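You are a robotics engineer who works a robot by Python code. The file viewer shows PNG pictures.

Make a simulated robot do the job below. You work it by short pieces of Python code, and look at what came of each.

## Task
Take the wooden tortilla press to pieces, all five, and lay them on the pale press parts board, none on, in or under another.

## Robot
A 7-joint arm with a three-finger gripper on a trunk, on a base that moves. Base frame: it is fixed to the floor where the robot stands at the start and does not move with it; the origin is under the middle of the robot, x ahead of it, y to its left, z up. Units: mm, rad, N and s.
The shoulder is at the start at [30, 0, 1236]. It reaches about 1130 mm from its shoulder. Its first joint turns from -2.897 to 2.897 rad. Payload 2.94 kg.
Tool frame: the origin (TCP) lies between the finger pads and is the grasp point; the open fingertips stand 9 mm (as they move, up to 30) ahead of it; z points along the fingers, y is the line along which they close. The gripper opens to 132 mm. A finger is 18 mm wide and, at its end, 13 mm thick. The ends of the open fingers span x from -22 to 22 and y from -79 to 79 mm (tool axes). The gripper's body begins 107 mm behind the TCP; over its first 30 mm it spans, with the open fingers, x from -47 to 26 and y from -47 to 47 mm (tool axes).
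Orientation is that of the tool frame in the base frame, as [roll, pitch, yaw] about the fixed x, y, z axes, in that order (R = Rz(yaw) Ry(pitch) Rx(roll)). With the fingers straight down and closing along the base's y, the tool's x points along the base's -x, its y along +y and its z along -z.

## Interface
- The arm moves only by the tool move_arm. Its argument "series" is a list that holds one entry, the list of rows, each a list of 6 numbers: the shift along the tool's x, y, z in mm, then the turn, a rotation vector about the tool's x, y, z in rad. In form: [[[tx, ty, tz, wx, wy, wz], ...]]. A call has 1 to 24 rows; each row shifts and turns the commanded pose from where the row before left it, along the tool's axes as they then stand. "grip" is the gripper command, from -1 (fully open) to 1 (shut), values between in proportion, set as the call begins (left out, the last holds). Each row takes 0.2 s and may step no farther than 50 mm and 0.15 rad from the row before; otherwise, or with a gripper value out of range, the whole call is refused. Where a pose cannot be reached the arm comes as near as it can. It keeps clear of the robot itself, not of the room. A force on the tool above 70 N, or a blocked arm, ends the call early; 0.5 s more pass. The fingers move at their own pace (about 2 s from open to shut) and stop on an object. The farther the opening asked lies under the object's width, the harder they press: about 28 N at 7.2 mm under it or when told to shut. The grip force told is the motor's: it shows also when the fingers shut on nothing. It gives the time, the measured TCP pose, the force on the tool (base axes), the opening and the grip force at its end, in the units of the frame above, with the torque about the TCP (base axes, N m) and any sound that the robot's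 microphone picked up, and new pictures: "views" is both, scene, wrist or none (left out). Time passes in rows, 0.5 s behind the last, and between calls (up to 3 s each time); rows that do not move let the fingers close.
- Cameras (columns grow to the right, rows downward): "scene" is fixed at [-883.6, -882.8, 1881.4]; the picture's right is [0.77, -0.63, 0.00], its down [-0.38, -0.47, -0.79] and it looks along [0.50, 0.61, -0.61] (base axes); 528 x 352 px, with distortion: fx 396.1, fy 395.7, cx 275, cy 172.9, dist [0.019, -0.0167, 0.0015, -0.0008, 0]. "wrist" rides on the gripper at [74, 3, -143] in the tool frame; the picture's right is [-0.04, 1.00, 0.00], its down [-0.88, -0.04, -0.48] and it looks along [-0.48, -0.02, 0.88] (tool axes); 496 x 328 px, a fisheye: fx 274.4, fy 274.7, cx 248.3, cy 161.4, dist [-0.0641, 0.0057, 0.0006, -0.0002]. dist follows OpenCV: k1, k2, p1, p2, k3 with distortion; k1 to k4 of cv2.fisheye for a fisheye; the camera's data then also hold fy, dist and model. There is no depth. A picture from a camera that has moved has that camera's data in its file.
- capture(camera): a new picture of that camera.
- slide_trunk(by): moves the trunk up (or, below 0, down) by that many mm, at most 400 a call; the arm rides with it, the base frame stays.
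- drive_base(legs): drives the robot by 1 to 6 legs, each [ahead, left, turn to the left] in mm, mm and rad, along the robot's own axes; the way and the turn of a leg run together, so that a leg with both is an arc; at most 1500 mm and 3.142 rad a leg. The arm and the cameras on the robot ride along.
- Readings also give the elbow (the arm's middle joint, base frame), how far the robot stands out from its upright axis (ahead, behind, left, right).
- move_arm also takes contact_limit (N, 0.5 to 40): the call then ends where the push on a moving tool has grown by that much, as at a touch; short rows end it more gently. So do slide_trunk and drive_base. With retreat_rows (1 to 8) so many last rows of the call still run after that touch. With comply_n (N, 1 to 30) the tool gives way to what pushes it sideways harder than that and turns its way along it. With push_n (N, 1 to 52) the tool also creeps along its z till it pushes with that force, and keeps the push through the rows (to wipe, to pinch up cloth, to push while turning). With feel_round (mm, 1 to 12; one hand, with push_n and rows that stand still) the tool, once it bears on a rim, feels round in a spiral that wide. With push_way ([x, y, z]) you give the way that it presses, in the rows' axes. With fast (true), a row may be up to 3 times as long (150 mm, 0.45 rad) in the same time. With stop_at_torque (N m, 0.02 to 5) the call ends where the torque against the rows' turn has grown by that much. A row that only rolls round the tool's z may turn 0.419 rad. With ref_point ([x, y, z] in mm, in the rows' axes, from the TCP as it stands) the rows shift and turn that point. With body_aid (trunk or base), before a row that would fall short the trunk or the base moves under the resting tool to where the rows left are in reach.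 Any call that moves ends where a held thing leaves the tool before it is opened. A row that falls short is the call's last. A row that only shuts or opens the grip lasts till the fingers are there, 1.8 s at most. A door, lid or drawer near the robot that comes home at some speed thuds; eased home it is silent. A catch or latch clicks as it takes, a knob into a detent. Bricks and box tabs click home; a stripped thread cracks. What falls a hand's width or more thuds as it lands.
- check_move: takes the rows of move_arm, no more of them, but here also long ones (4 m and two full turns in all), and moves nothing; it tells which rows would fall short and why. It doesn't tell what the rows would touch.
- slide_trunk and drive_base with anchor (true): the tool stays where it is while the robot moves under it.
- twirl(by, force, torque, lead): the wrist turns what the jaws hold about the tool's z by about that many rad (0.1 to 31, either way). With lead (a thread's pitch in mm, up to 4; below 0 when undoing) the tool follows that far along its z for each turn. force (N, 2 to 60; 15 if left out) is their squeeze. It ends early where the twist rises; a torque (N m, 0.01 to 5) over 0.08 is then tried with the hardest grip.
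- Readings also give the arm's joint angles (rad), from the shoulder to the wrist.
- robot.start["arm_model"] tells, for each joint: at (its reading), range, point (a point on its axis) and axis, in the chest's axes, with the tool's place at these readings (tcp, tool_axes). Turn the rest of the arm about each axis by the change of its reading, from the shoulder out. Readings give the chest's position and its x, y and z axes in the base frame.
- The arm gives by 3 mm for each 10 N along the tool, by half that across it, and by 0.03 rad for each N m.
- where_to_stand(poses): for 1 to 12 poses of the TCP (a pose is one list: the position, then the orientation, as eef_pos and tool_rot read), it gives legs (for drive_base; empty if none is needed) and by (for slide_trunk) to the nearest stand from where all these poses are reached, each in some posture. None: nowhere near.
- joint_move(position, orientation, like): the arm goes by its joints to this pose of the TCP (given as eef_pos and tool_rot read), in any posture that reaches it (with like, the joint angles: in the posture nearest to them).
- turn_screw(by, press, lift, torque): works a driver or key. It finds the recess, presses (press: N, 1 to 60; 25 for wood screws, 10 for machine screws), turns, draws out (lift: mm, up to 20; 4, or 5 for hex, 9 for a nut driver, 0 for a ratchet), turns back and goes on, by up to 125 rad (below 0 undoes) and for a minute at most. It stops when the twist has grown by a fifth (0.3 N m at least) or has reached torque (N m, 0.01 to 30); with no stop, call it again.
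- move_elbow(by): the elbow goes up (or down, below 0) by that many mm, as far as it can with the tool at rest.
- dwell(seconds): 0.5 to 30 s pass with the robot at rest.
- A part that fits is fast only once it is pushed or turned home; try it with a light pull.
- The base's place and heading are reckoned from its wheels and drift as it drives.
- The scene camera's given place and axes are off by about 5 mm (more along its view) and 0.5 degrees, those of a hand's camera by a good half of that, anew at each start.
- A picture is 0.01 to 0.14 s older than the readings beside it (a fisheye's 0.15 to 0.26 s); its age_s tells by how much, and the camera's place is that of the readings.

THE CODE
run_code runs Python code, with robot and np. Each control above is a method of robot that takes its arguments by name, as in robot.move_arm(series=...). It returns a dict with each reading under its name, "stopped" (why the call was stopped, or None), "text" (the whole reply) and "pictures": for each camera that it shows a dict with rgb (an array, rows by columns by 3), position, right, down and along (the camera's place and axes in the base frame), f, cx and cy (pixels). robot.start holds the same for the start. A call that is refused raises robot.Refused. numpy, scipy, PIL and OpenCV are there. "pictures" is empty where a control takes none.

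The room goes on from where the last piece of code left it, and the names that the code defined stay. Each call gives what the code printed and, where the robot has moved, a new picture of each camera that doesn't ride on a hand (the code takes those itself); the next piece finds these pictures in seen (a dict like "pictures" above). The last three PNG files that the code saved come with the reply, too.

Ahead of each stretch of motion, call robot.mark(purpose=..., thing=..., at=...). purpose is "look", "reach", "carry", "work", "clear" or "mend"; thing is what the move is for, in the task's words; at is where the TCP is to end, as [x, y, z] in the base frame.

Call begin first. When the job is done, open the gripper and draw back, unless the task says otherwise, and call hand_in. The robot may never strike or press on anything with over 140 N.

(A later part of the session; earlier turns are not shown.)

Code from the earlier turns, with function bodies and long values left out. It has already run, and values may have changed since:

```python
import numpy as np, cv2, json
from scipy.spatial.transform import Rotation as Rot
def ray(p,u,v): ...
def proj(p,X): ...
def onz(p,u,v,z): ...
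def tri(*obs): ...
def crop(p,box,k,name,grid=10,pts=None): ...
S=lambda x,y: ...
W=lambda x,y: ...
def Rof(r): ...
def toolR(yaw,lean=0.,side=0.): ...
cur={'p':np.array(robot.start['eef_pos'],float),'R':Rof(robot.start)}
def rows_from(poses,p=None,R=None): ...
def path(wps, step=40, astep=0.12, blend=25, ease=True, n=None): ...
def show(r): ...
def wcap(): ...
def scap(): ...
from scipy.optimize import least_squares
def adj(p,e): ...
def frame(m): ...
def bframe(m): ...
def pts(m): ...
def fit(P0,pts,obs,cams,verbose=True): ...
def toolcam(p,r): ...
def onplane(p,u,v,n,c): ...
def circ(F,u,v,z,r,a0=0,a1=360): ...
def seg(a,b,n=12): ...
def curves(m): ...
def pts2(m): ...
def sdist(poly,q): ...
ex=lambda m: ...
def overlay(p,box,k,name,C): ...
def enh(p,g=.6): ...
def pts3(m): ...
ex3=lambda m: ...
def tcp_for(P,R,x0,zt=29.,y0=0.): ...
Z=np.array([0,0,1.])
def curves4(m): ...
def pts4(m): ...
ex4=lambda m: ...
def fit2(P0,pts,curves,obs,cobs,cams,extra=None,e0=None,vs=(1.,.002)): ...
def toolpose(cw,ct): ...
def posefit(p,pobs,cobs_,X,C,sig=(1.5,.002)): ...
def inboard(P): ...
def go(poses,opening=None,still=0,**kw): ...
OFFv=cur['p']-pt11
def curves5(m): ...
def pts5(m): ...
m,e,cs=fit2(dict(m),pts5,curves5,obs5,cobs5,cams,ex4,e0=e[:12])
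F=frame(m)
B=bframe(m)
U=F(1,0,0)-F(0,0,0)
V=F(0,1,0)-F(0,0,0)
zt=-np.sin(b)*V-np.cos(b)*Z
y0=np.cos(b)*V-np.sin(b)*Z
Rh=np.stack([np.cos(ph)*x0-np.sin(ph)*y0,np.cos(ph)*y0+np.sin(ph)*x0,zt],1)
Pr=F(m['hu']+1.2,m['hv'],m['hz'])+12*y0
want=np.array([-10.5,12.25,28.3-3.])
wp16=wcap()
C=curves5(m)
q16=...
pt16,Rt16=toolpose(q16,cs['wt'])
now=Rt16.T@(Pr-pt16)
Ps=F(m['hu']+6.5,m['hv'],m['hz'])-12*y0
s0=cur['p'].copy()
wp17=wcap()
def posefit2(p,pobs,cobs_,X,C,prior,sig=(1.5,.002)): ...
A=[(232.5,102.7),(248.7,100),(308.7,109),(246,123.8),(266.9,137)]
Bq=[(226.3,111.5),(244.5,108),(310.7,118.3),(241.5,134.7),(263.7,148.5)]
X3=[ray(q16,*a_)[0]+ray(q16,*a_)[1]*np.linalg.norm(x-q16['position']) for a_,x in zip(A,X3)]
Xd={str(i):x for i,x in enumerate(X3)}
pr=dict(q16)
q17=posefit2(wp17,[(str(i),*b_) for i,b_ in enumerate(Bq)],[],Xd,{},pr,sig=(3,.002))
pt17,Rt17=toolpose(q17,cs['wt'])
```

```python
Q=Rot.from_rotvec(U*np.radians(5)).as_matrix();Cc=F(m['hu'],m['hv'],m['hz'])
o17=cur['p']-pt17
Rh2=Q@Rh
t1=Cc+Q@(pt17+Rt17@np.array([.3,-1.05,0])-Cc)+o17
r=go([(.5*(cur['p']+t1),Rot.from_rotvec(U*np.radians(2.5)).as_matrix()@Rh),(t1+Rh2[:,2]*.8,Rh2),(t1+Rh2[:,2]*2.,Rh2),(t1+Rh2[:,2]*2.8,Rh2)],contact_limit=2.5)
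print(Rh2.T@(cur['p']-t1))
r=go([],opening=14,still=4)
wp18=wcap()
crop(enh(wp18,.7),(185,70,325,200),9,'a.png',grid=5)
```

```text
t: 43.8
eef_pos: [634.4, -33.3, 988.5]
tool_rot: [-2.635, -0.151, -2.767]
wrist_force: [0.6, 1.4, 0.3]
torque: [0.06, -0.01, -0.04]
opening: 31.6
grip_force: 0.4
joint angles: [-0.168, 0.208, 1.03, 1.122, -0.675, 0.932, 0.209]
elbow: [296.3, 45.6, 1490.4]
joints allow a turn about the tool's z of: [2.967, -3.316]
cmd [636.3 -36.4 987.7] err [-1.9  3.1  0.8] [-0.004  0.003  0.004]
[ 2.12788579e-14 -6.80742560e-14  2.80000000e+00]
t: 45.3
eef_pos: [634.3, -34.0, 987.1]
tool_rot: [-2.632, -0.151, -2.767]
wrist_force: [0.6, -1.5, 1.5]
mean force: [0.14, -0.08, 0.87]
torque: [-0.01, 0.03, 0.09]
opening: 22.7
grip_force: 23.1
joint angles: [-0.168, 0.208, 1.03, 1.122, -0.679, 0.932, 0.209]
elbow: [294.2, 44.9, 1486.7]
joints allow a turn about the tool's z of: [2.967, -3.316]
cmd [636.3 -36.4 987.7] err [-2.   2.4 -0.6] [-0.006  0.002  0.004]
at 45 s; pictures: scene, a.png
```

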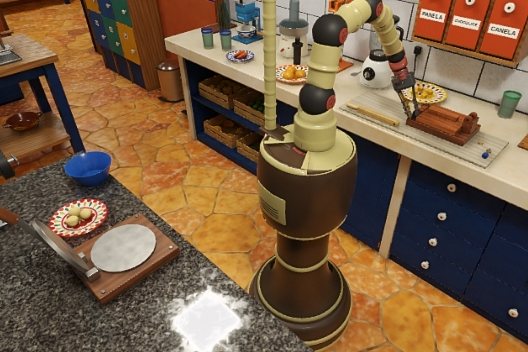

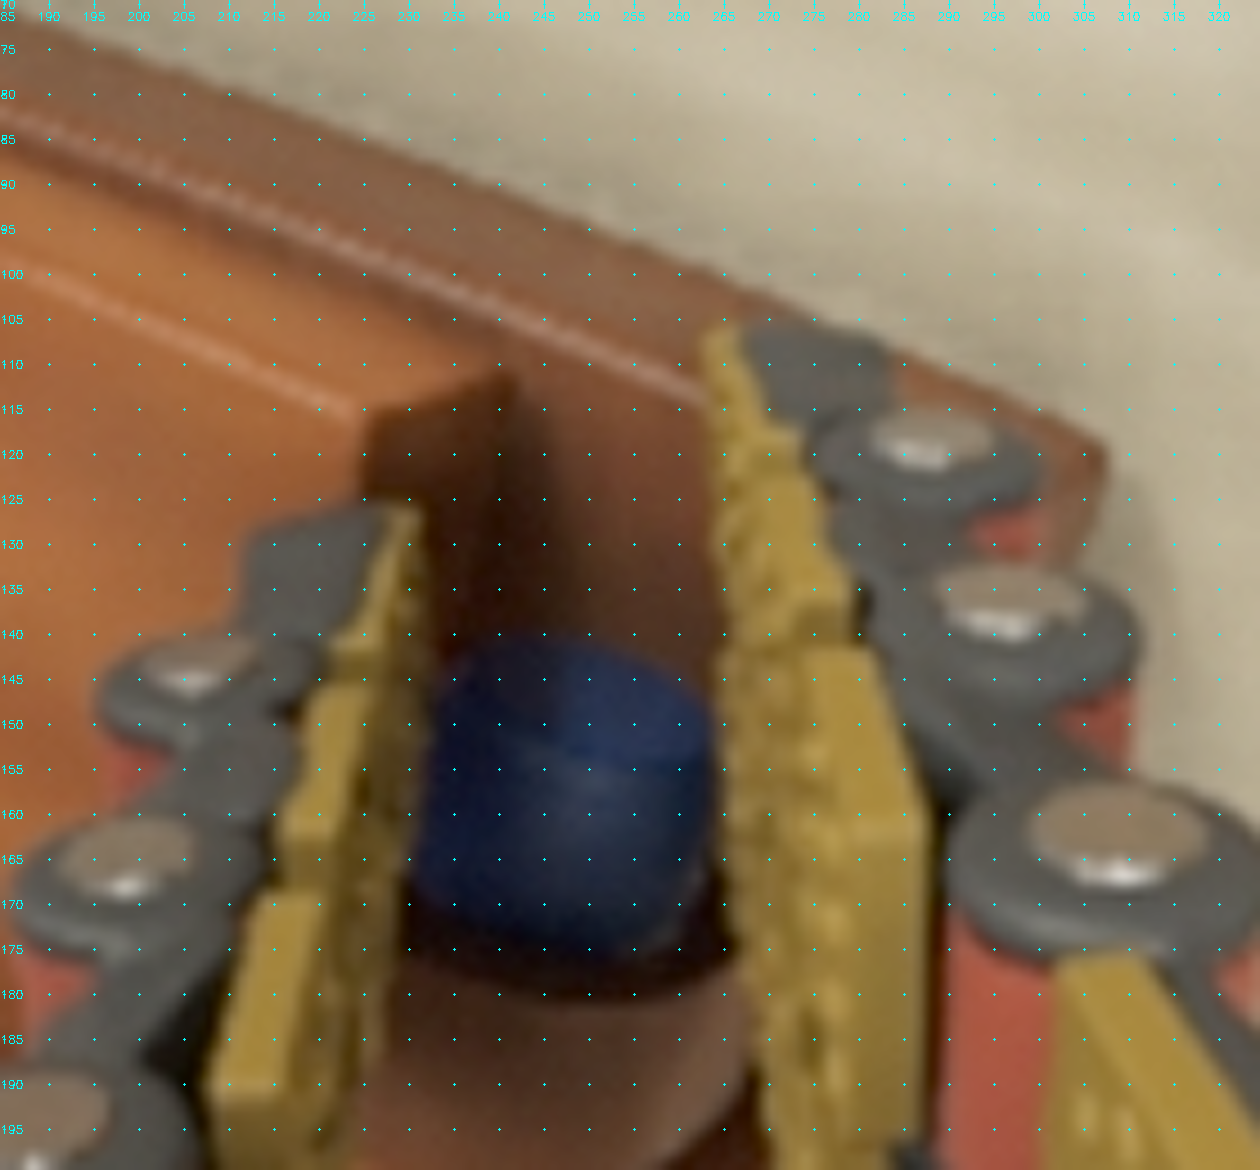

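```python
g0=cur['p'].copy()
robot.mark(purpose='work',thing='hinge pin of the tortilla press',at=(g0-46*U).round().tolist())
r=go([(g0-d*U,Rh2) for d in(2,6,12,20,28,36,42,46)],contact_limit=12)
wp19=wcap();sp19=scap()
crop(enh(wp19,.7),(165,70,345,250),7,'a.png',grid=10)
crop(sp19,(385,85,490,155),10,'s.png',grid=0)
```

```text
t: 47.8
eef_pos: [588.2, -39.9, 988.6]
tool_rot: [-2.632, -0.151, -2.768]
wrist_force: [-0.2, -0.8, -0.8]
torque: [0.03, 0.01, -0.03]
opening: 22.7
grip_force: 23.0
joint angles: [-0.171, 0.087, 1.089, 1.243, -0.703, 0.888, 0.258]
elbow: [269.0, 40.4, 1505.8]
joints allow a turn about the tool's z of: [2.793, -3.316]
cmd [590.6 -41.5 987.7] err [-2.4  1.6  0.9] [-0.006  0.002  0.003]
at 48 s; pictures: scene, a.png, s.png
```

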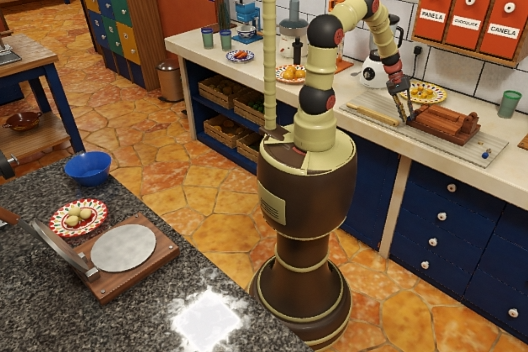

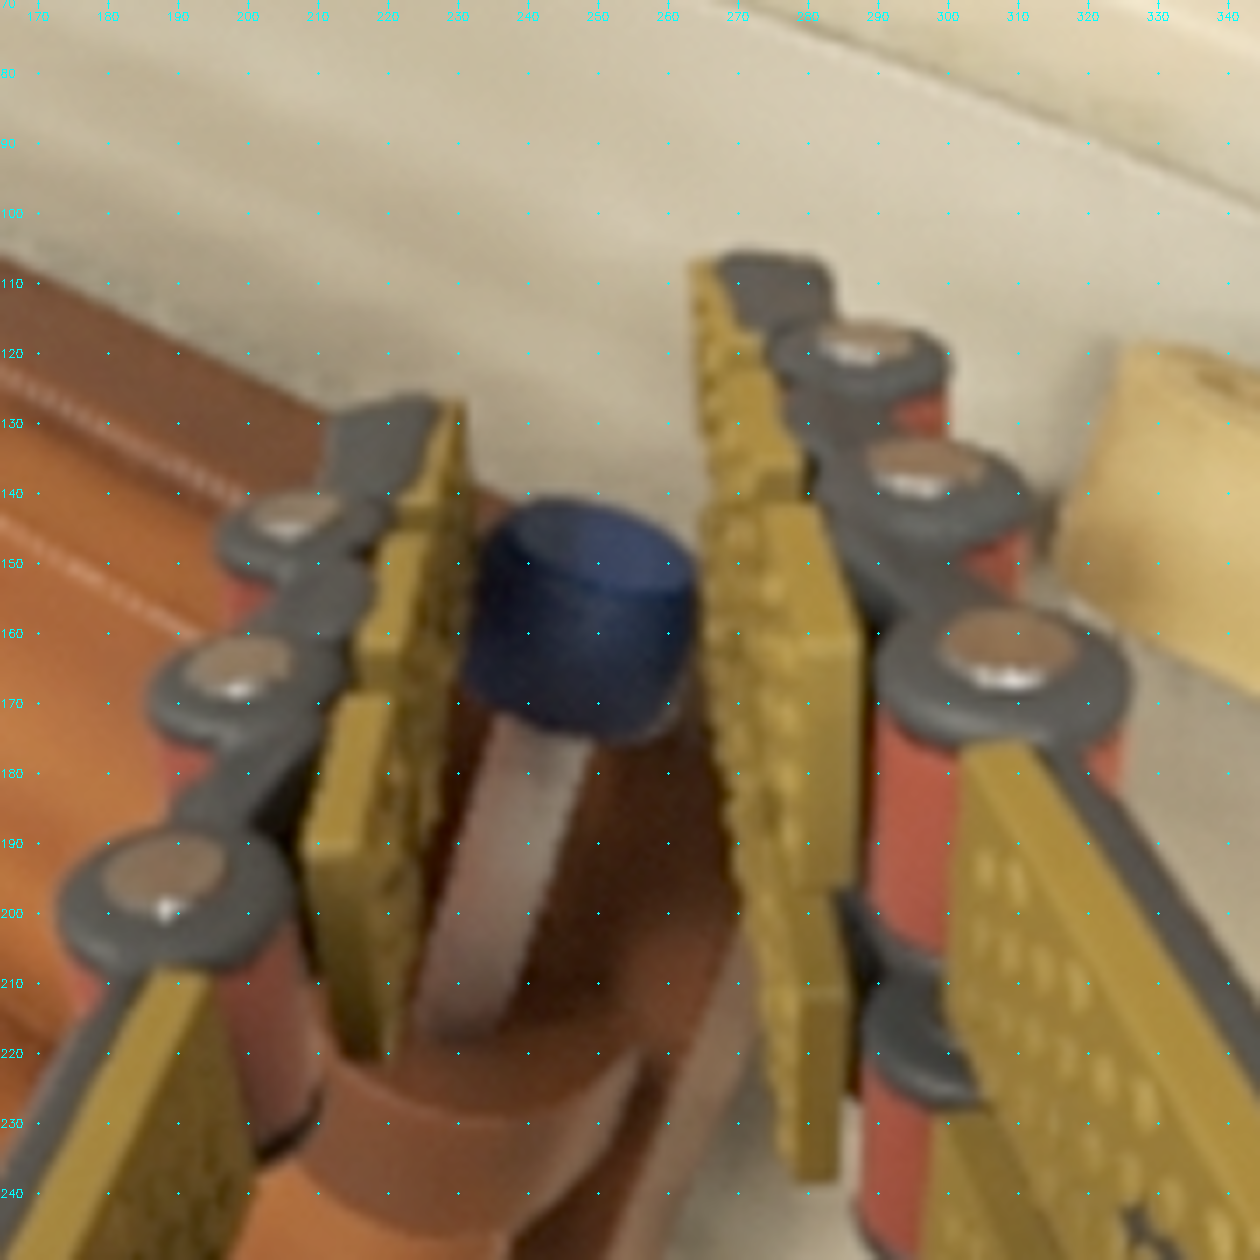

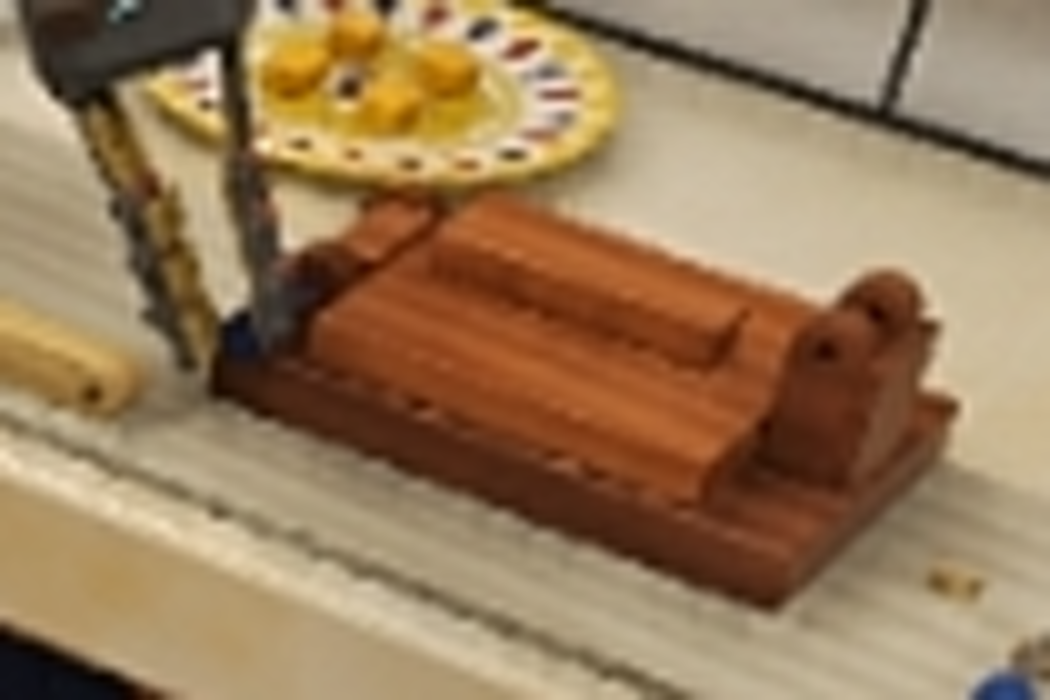

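```python
Rs=toolR(m['yaw'])
# head centre in the present tool frame, from the picture: front rim at about (-10.8, 11.6, 27.2)
rim=cur['p']+Rh2@np.array([-10.6,11.6,27.2]);yy=Q@y0
hc_cmd=rim-12*yy+7.0*U
print(hc_cmd-(F(m['hu']+8.2-46,m['hv'],m['hz'])+o17))
H2=hc_cmd-Rs@np.array([0,0,21.3])
robot.mark(purpose='reach',thing='hinge pin of the tortilla press',at=H2.round().tolist())
rv=Rot.from_matrix(Rh2.T@Rs).as_rotvec();hl0=Rh2.T@(hc_cmd-cur['p']);ps=[(cur['p'],Rh2)]*2
for t in(.08,.26,.47,.68,.88,1.):
    R_=Rh2@Rot.from_rotvec(rv*t).as_matrix();ps.append((hc_cmd-R_@(hl0*(1-t)+t*np.array([0,0,21.3])),R_))
r=go(ps,opening=38)
wp20=wcap()
hcur=[circ(F,m['hu']-46,m['hv'],m['hz'],12),circ(F,m['hu']+15.3-46,m['hv'],m['hz'],12)]
crop(enh(wp20,.7),(175,70,335,230),8,'a.png',grid=5)
print(proj(cs['wt'],[[8.2,0,21.3-12],[8.2,0,21.3+12],[8.2,-12,21.3],[8.2,12,21.3],[-7,0,9.3],[-7,-12,21.3],[-7,12,21.3]]).round(1))
```

```text
[ 0.72571684 -0.32448074  0.15785134]
t: 50.6
eef_pos: [603.9, -49.0, 984.5]
tool_rot: [-3.138, -0.001, -3.032]
wrist_force: [1.5, 0.4, 0.3]
torque: [0.02, -0.01, 0.03]
opening: 38.2
grip_force: 0.0
joint angles: [0.087, 0.133, 0.979, 1.241, -0.003, 0.787, -0.195]
elbow: [277.5, -21.0, 1516.6]
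joints allow a turn about the tool's z of: [3.142, -2.793]
cmd [605.6 -51.6 984.3] err [-1.7  2.6  0.2] [-0.004  0.001 -0.003]
[[247.1 137.2]
 [247.4 123.5]
 [228.8 130.8]
 [265.8 129.1]
 [248.4 159.4]
 [230.7 151.8]
 [266.4 150.2]]
at 51 s; pictures: scene, a.png
```

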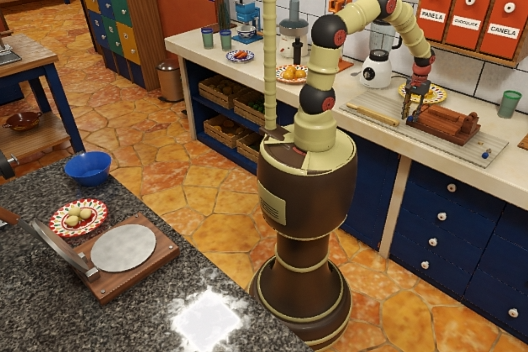

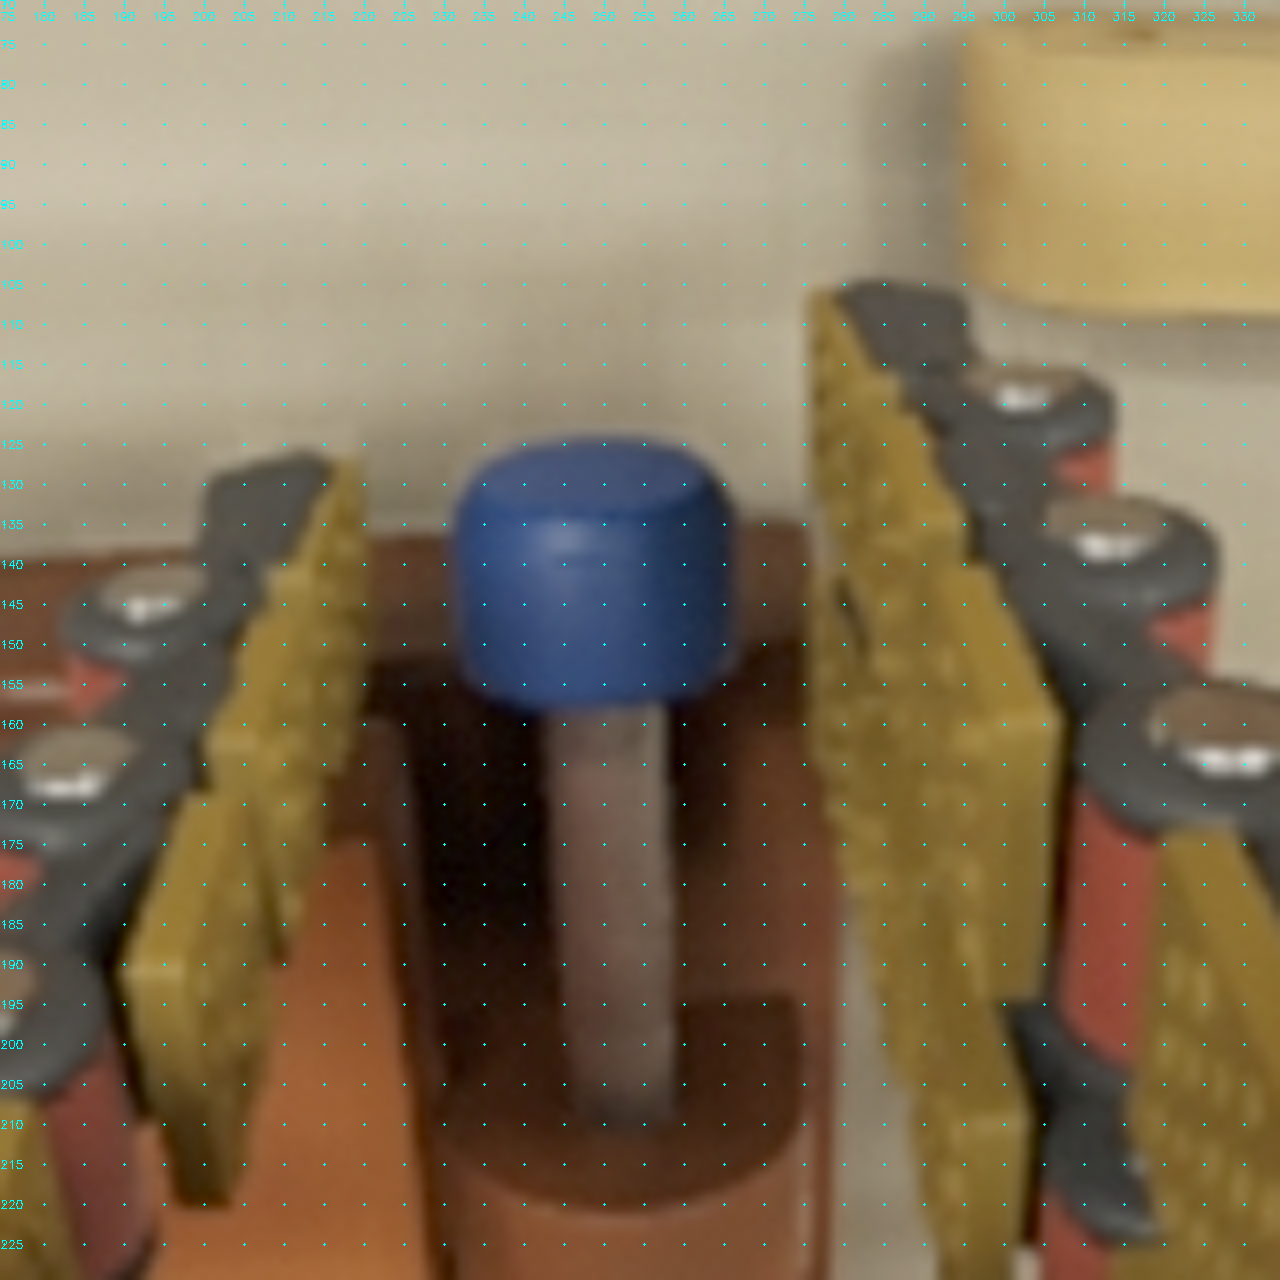

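```python
H2=cur['p']+.7*V
r=go([(H2,Rs)],opening=12,still=4)
robot.mark(purpose='work',thing='hinge pin of the tortilla press',at=(H2-74*U).round().tolist())
r=go([(H2-d*U,Rs) for d in(4,12,24,38,52,64,74)],contact_limit=12)
wp21=wcap()
crop(enh(wp21,.7),(165,90,345,290),6,'a.png',grid=10)
```

```text
t: 52.3
eef_pos: [604.3, -48.6, 984.4]
tool_rot: [-3.136, -0.003, -3.032]
wrist_force: [0.9, -0.2, 0.3]
mean force: [0.45, -0.35, -0.13]
torque: [0.0, -0.01, -0.01]
opening: 23.4
grip_force: 27.5
joint angles: [0.086, 0.134, 0.979, 1.239, -0.003, 0.787, -0.194]
elbow: [279.7, -21.8, 1519.0]
joints allow a turn about the tool's z of: [3.142, -2.793]
cmd [605.5 -50.9 984.3] err [-1.2  2.3  0.1] [-0.006  0.002 -0.003]
t: 55.7
eef_pos: [528.5, -56.6, 984.5]
tool_rot: [-3.136, -0.003, -3.032]
wrist_force: [-0.8, 0.1, 0.0]
torque: [-0.03, 0.02, -0.01]
opening: 23.4
grip_force: 27.4
joint angles: [0.113, -0.047, 1.047, 1.44, -0.003, 0.7, -0.222]
elbow: [226.4, -20.7, 1542.5]
joints allow a turn about the tool's z of: [3.142, -2.793]
cmd [532.  -59.2 984.3] err [-3.5  2.6  0.2] [-0.006  0.002 -0.003]
at 56 s; pictures: scene, a.png
```

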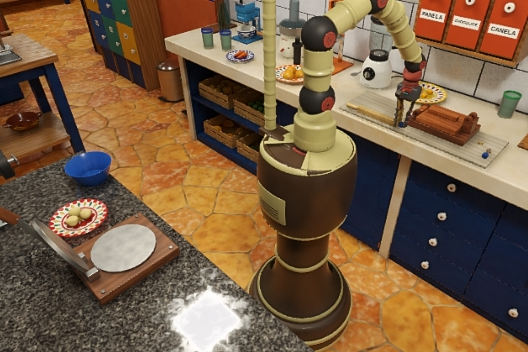

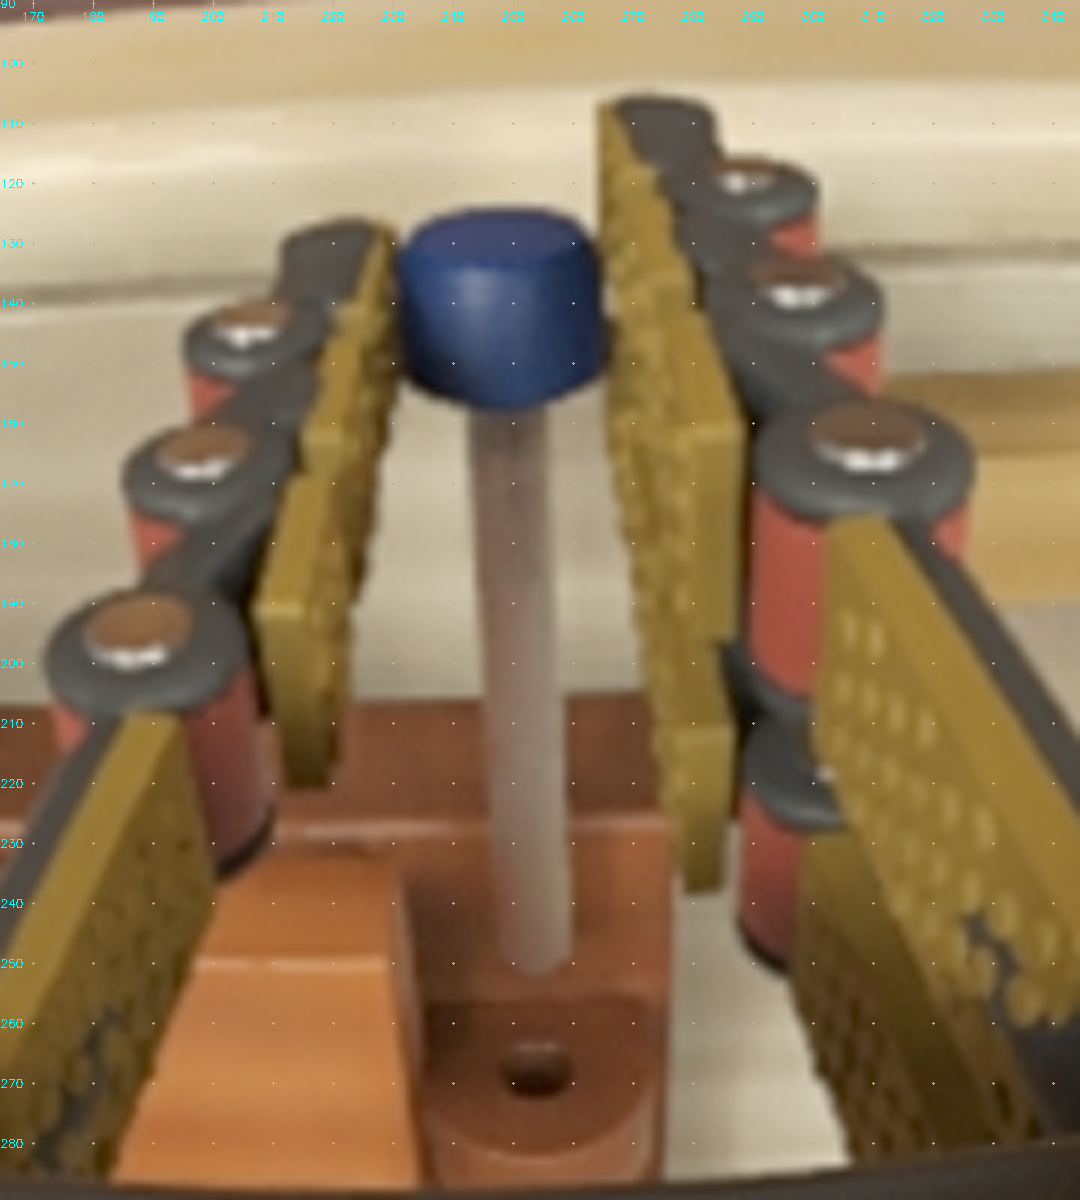

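```python
o_,d_=ray(cs['wt'],253.8,250);tip=o_+d_*(21.3-o_[2])/d_[2];print('tip in tool',tip)
Rsb=toolR(m['byaw'])
OFF2=np.array([1.,-2.5,-1.])
P2c=B(60,m['r2v'],m['zb']+12)-Rsb@np.array([0,0,21.3])+OFF2
s0=cur['p'].copy()
robot.mark(purpose='carry',thing='hinge pin of the tortilla press',at=P2c.round().tolist())
ps=path([(s0+30*Z-4*U,Rs),(s0+34*Z-270*V+5*U,Rs),(P2c+52*Z-12*U,Rsb),(P2c+22*Z,Rsb)],step=34,blend=18)
def inpress(P):
    d=np.array(P)-F(0,0,0);return np.array([d@U,d@V,d[2]]).round(0)
print([inpress(q+R_@tip-OFF2).tolist() for q,R_ in ps])
```

```text
tip in tool [-102.48083223   -0.20450028   21.3       ]
[[10.0, 251.0, 977.0], [8.0, 240.0, 993.0], [9.0, 209.0, 995.0], [10.0, 176.0, 995.0], [12.0, 143.0, 996.0], [13.0, 111.0, 996.0], [14.0, 78.0, 997.0], [15.0, 45.0, 997.0], [16.0, 12.0, 998.0], [22.0, -17.0, 996.0], [47.0, -33.0, 987.0], [73.0, -44.0, 974.0], [84.0, -46.0, 956.0], [87.0, -46.0, 947.0]]
at 56 s; pictures: none, as the robot has not moved
```

```python
r=go(ps)
wp22=wcap()
X5=pts5(m)
overlay(adj(enh(wp22,.8),e[6:12]),(140,90,360,290),6,'w.png',[np.array([X5[k] for k in('r2c','r2a','r2b','r2d')]),np.array([X5[k] for k in('r1c','r1a','r1b','r1d')])])
crop(enh(wp22,.8),(205,180,305,270),12,'a.png',grid=5)
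```

```text
t: 59.6
eef_pos: [639.8, -343.9, 968.2]
tool_rot: [-3.138, -0.003, -3.032]
wrist_force: [-0.1, 0.0, -0.3]
torque: [0.0, -0.02, 0.0]
opening: 23.4
grip_force: 28.2
joint angles: [0.515, 0.52, 0.759, 0.932, -0.003, 0.929, -0.623]
elbow: [323.4, -165.6, 1454.0]
joints allow a turn about the tool's z of: [3.491, -2.269]
cmd [ 640.3 -345.9  967. ] err [-0.5  2.   1.2] [-0.004  0.003  0.002]
at 60 s; pictures: scene, w.png, a.png
```

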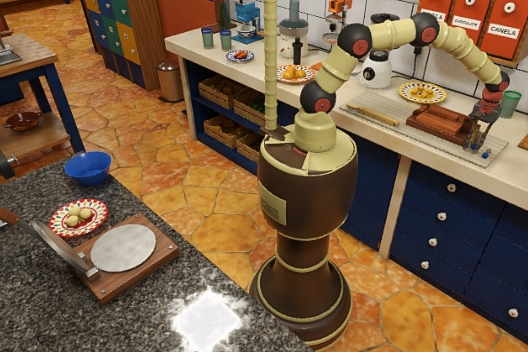

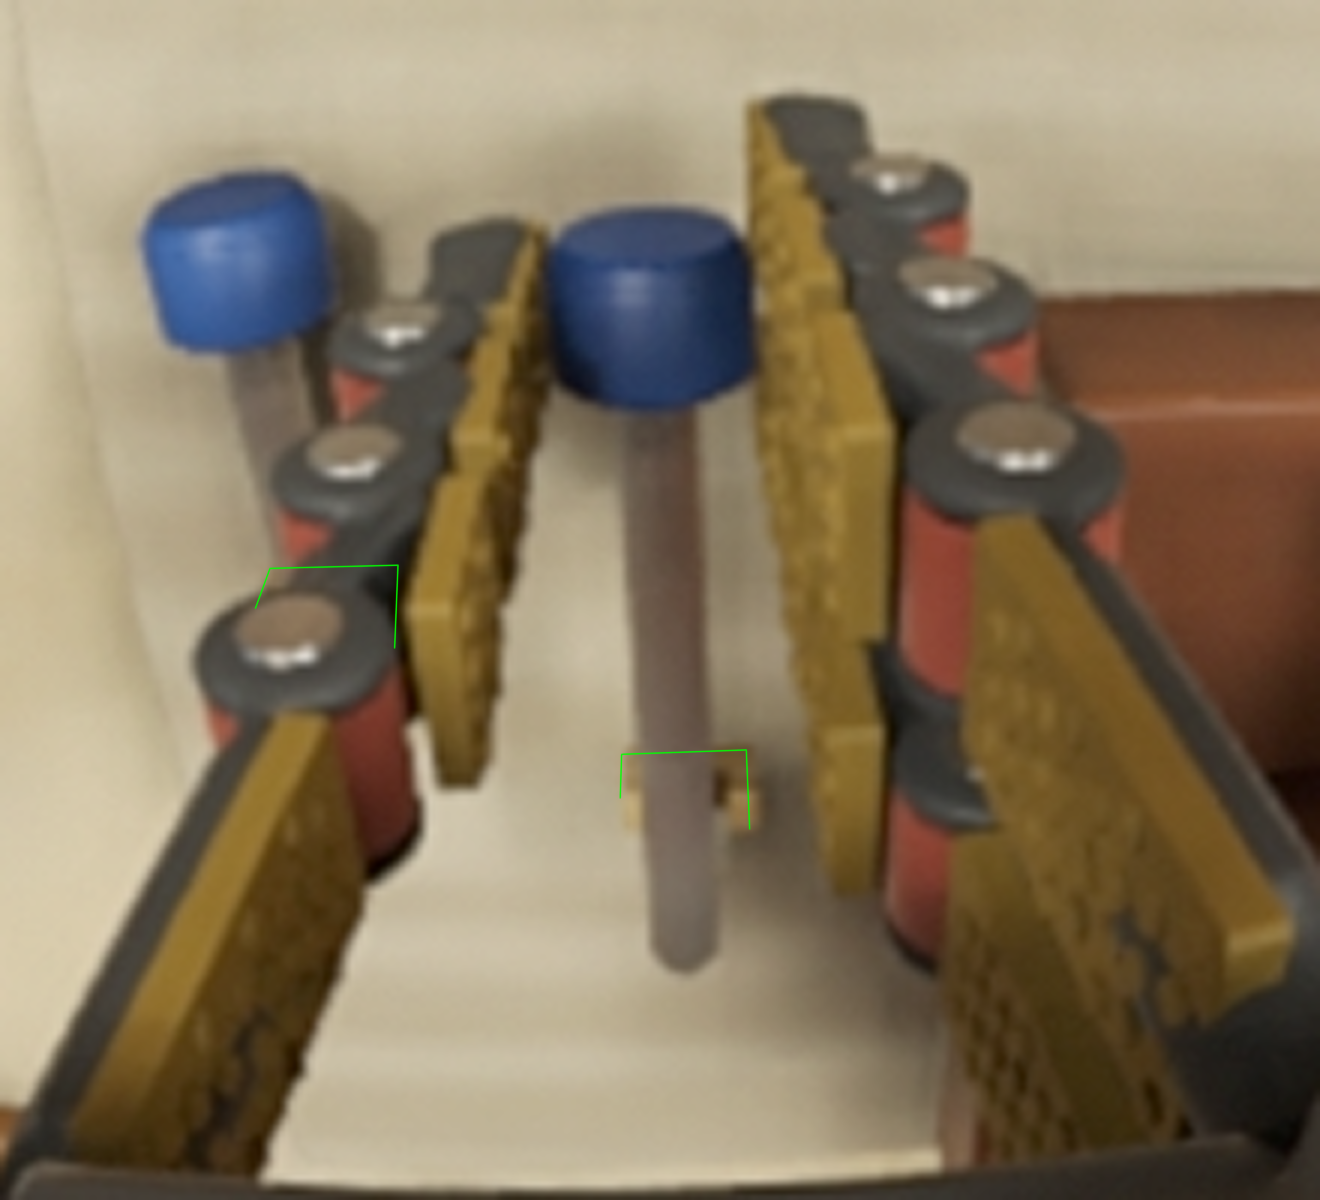

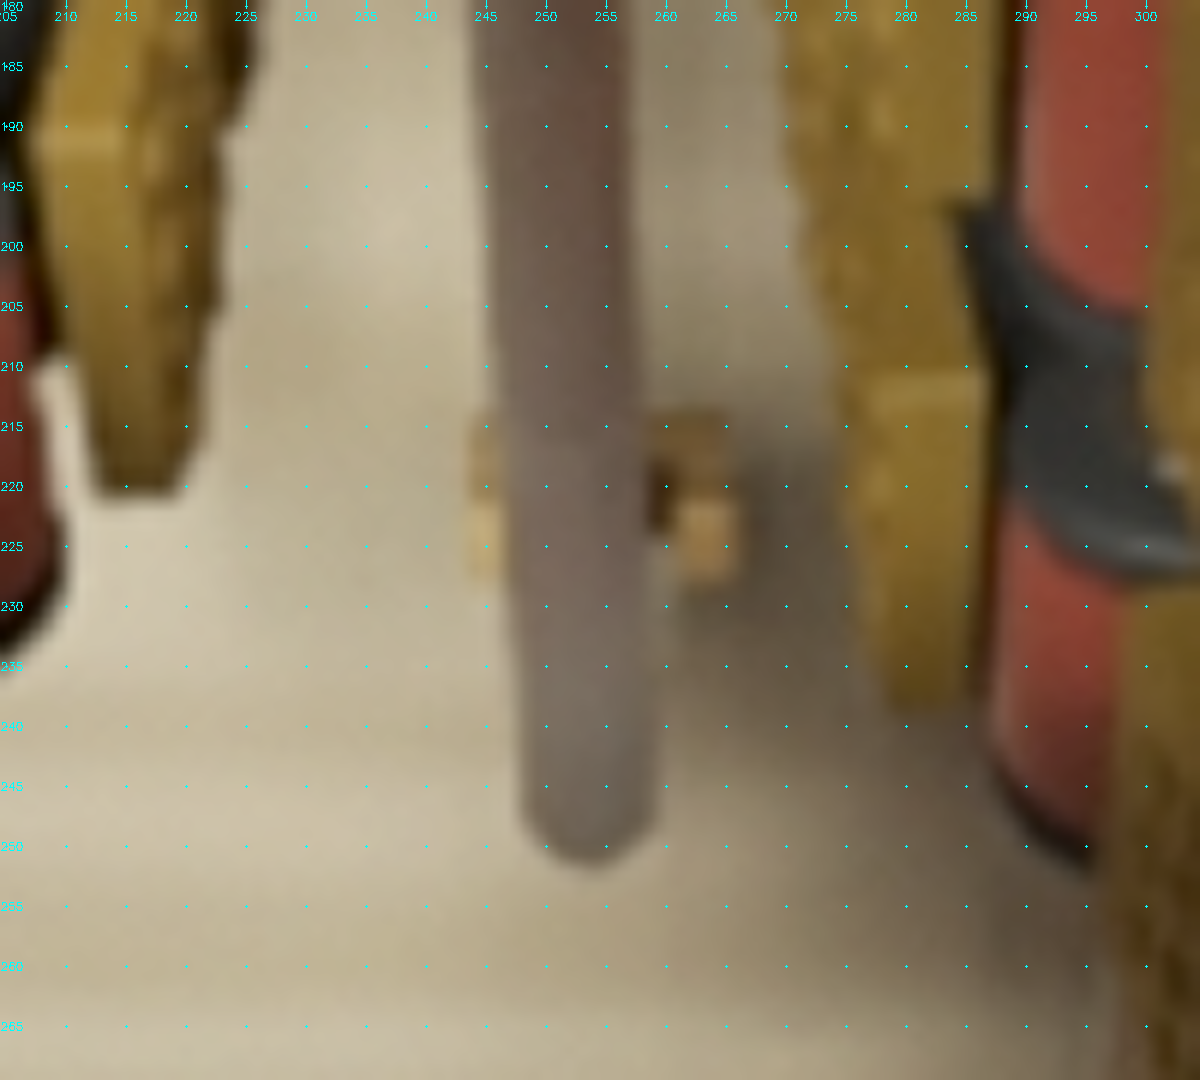

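```python
a1=onplane(cs['wt'],255,224.5,[0,0,1],21.3+22+1.5);a2=onplane(cs['wt'],252.8,234,[0,0,1],21.3);print(a1,a2)
dy=a1[1]-a2[1]
s0=cur['p'].copy();Vb=Rsb[:,1]
r=go([(s0+dy*Vb*min(1,d/10)-d*Z,Rsb) for d in(5,11,16,19,21.5,23.5,25.5)],contact_limit=2.5)
print(cur['p']-s0)
wp23=wcap()
crop(enh(wp23,.8),(150,90,350,280),6,'a.png',grid=0)
```

```text
[-93.    1.5  44.8] [-82.8  -0.3  21.3]
t: 61.5
eef_pos: [637.7, -343.1, 946.9]
tool_rot: [-3.138, -0.003, -3.032]
wrist_force: [-0.1, 0.0, 0.7]
torque: [0.02, 0.05, -0.02]
opening: 23.4
grip_force: 28.4
joint angles: [0.513, 0.543, 0.768, 0.929, -0.003, 0.899, -0.621]
elbow: [327.2, -167.0, 1442.9]
joints allow a turn about the tool's z of: [3.491, -2.269]
stopped in row 7: the force on the tool changed by as much as was asked; the commanded pose now lies on the row's line, as far along as the tool got
cmd [ 640.1 -344.1  945.4] err [-2.4  1.   1.5] [-0.004  0.003  0.002]
[ -0.19394206   1.7895213  -21.58753807]
at 61 s; pictures: scene, a.png
```

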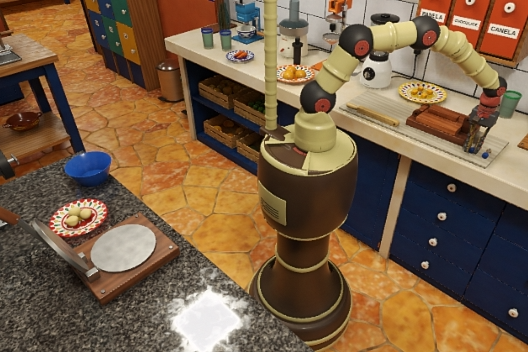

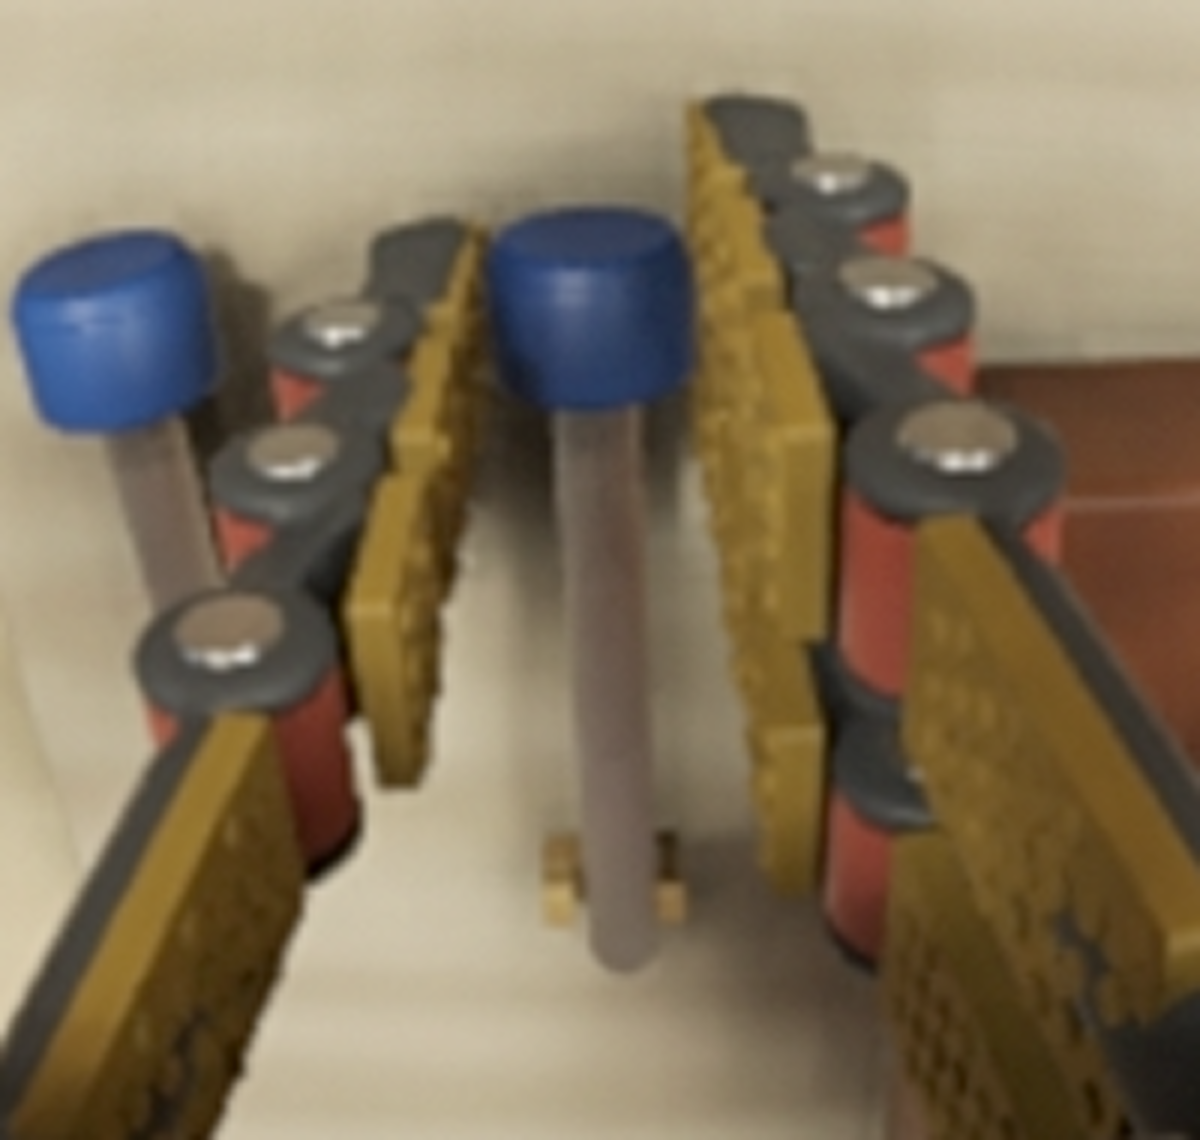

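```python
p0=cur['p'].copy()
robot.mark(purpose='clear',thing='hinge pin of the tortilla press',at=(p0+50*Z).round().tolist())
r=go([(p0,Rsb)]*3+[(p0+5*Z,Rsb),(p0+22*Z,Rsb),(p0+50*Z,Rsb)],opening=33.5)
wp24=wcap();crop(enh(wp24,.8),(130,50,360,260),5,'a.png',grid=0)
Rv=toolR(m['yaw']+np.pi/2)
PG=F(m['D']/2,148,m['pz']+3.5+30)+OFFv
robot.mark(purpose='reach',thing='top plate of the tortilla press',at=PG.round().tolist())
ps=path([(p0+135*Z+15*V,toolR(m['yaw']+.35)),(PG+78*Z-50*V,toolR(m['yaw']+1.35)),(PG+35*Z,Rv)],step=38,astep=.14,blend=25)
print([inpress(q+R_[:,2]*30).tolist() for q,R_ in ps])
r=go(ps,opening=48)
wp25=wcap();C=curves5(m)
overlay(adj(wp25,e[6:12]),(0,0,496,328),3,'w.png',[C[k] for k in('pls','pft','pbk','rbt','bls')]+[seg(F(m['ribu1'],m['ribv0'],m['ribz']),F(m['ribu1'],m['ribv1'],m['ribz']))])
```

```text
t: 64.2
eef_pos: [637.0, -341.1, 996.1]
tool_rot: [-3.14, -0.004, -3.03]
wrist_force: [0.6, -0.1, -0.8]
torque: [-0.02, -0.02, 0.0]
opening: 33.2
grip_force: 0.1
joint angles: [0.513, 0.478, 0.742, 0.958, -0.003, 0.962, -0.623]
elbow: [313.8, -157.7, 1471.9]
joints allow a turn about the tool's z of: [3.491, -2.269]
cmd [ 640.1 -344.1  995.4] err [-3.1  3.   0.7] [-0.002  0.004  0.004]
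[[-14.0, -44.0, 978.0], [-14.0, -40.0, 1003.0], [-14.0, -34.0, 1034.0], [-7.0, -23.0, 1049.0], [6.0, -7.0, 1050.0], [19.0, 9.0, 1050.0], [32.0, 26.0, 1050.0], [46.0, 42.0, 1050.0], [59.0, 58.0, 1050.0], [72.0, 75.0, 1049.0], [84.0, 93.0, 1046.0], [88.0, 117.0, 1029.0], [88.0, 136.0, 1013.0], [88.0, 144.0, 1006.0]]
t: 68.2
eef_pos: [718.0, -140.4, 1035.2]
tool_rot: [3.138, 0.0, -1.455]
wrist_force: [0.6, -0.4, 0.6]
torque: [-0.02, -0.03, 0.05]
opening: 48.6
grip_force: 0.0
joint angles: [0.202, 0.468, 0.682, 0.969, 0.0, 1.019, -1.888]
elbow: [345.7, -65.6, 1487.1]
joints allow a turn about the tool's z of: [4.887, -1.047]
cmd [ 720.2 -143.7 1036.3] err [-2.2  3.3 -1.1] [-0.     0.004  0.004]
at 68 s; pictures: scene, a.png, w.png
```

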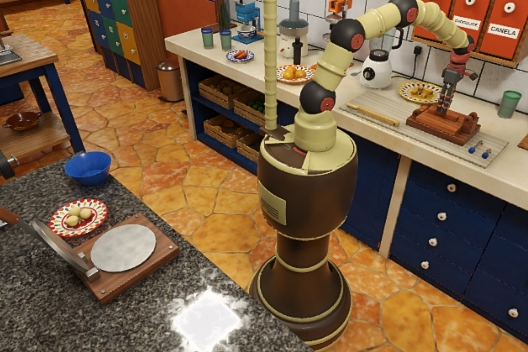

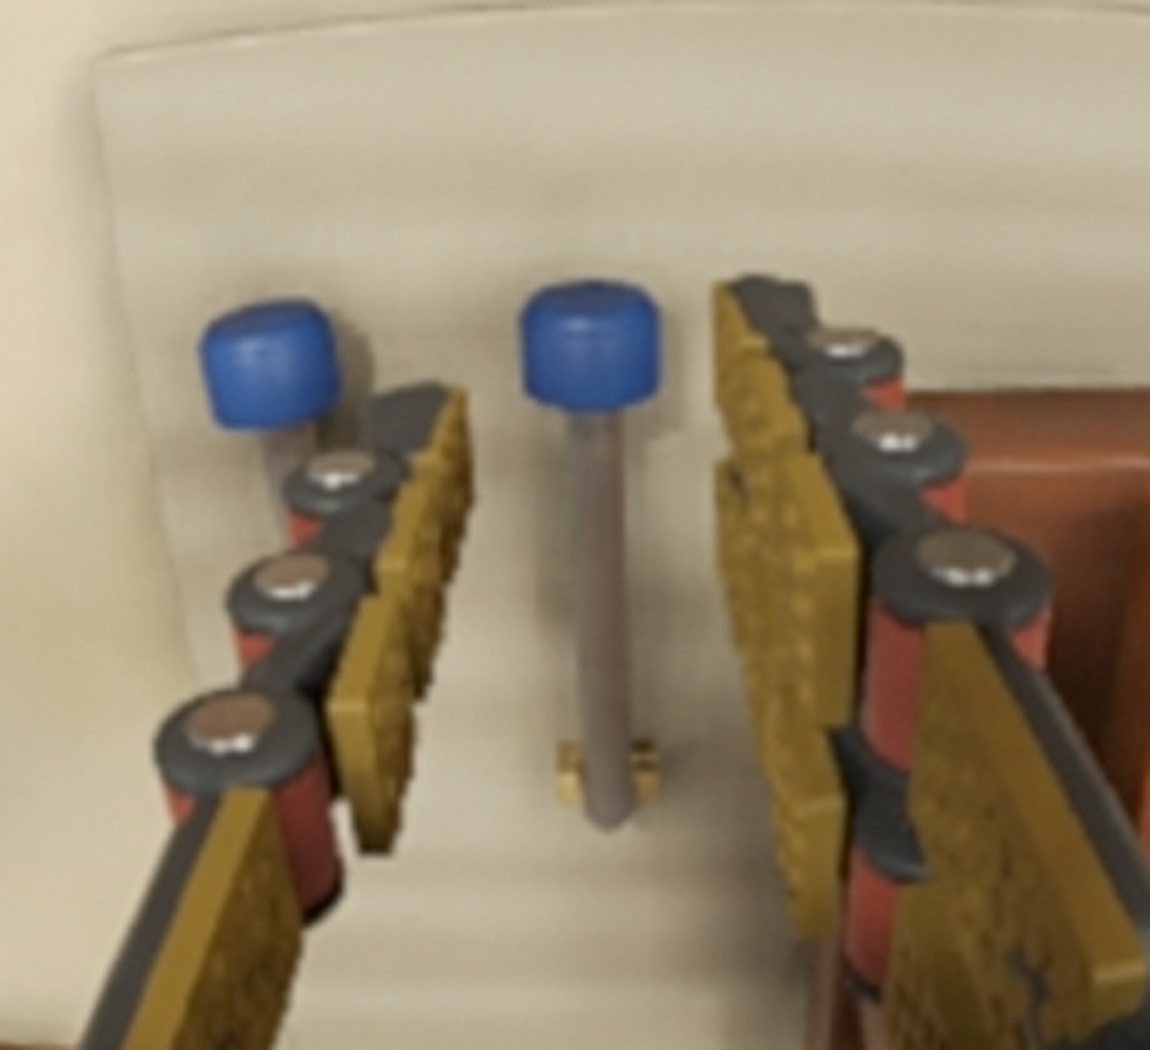

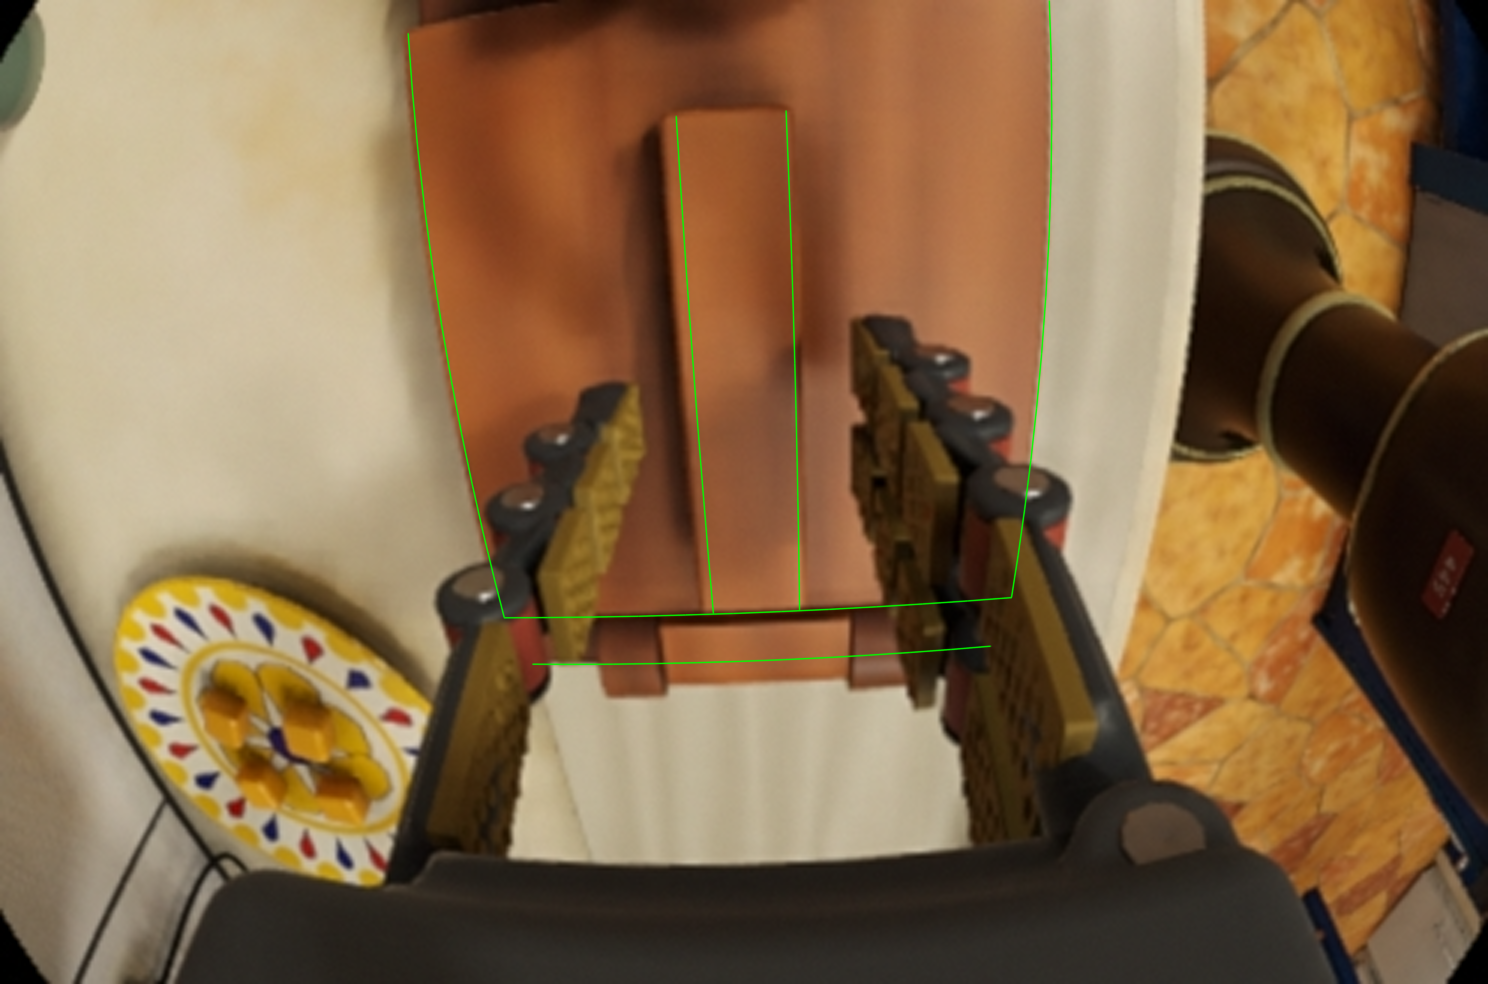

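```python
a1=onplane(cs['wt'],227.3,130,[0,0,1],46);a2=onplane(cs['wt'],266.7,130,[0,0,1],46);print(a1,a2)
PG=cur['p']+Rv@np.array([0,(a1[1]+a2[1])/2,34.])
r=go(path([(PG,Rv)],n=4))
r=go([],opening=0,still=1)
robot.mark(purpose='carry',thing='top plate of the tortilla press',at=(B(158,560,m['zb']+22+4.5+30)+OFFv).round().tolist())
r=go([(PG+d*Z+v_*V,Rv) for d,v_ in((2,0),(6,0),(12,0),(20,0),(30,.5),(40,2),(47,5))],contact_limit=16)
wp26=wcap();sp26=scap()
crop(enh(wp26,.8),(0,0,496,328),3,'w.png',grid=0)
crop(sp26,(385,75,490,155),10,'s.png',grid=0)
```

```text
[ -0.8 -15.6  46. ] [-2.3 13.7 46. ]
t: 70.1
eef_pos: [718.0, -141.0, 1003.9]
tool_rot: [3.138, 0.0, -1.457]
wrist_force: [-0.3, 0.0, -0.2]
torque: [-0.01, 0.01, 0.01]
opening: 48.6
grip_force: 0.1
joint angles: [0.204, 0.501, 0.698, 0.965, 0.0, 0.972, -1.888]
elbow: [353.0, -67.6, 1473.3]
joints allow a turn about the tool's z of: [4.887, -1.047]
cmd [ 721.2 -143.6 1002.3] err [-3.2  2.6  1.6] [-0.     0.004  0.002]
t: 71.0
eef_pos: [718.4, -141.3, 1004.2]
tool_rot: [3.137, 0.0, -1.457]
wrist_force: [1.0, -1.4, 0.5]
mean force: [0.12, -0.13, -0.01]
torque: [0.07, -0.07, -0.01]
opening: 29.8
grip_force: 27.4
joint angles: [0.204, 0.503, 0.696, 0.963, 0.0, 0.976, -1.888]
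elbow: [353.0, -67.6, 1473.3]
joints allow a turn about the tool's z of: [4.887, -1.047]
cmd [ 721.2 -143.6 1002.3] err [-2.8  2.3  1.9] [-0.001  0.005  0.002]
t: 73.6
eef_pos: [719.0, -136.5, 1050.1]
tool_rot: [3.135, 0.002, -1.459]
wrist_force: [0.6, -0.2, -6.6]
torque: [0.03, -0.01, 0.06]
opening: 29.8
grip_force: 27.9
joint angles: [0.197, 0.457, 0.663, 0.976, 0.0, 1.045, -1.883]
elbow: [342.5, -63.8, 1494.1]
joints allow a turn about the tool's z of: [4.887, -1.047]
cmd [ 720.6 -138.6 1049.3] err [-1.6  2.1  0.8] [ 0.001  0.007 -0.   ]
at 74 s; pictures: scene, w.png, s.png
```

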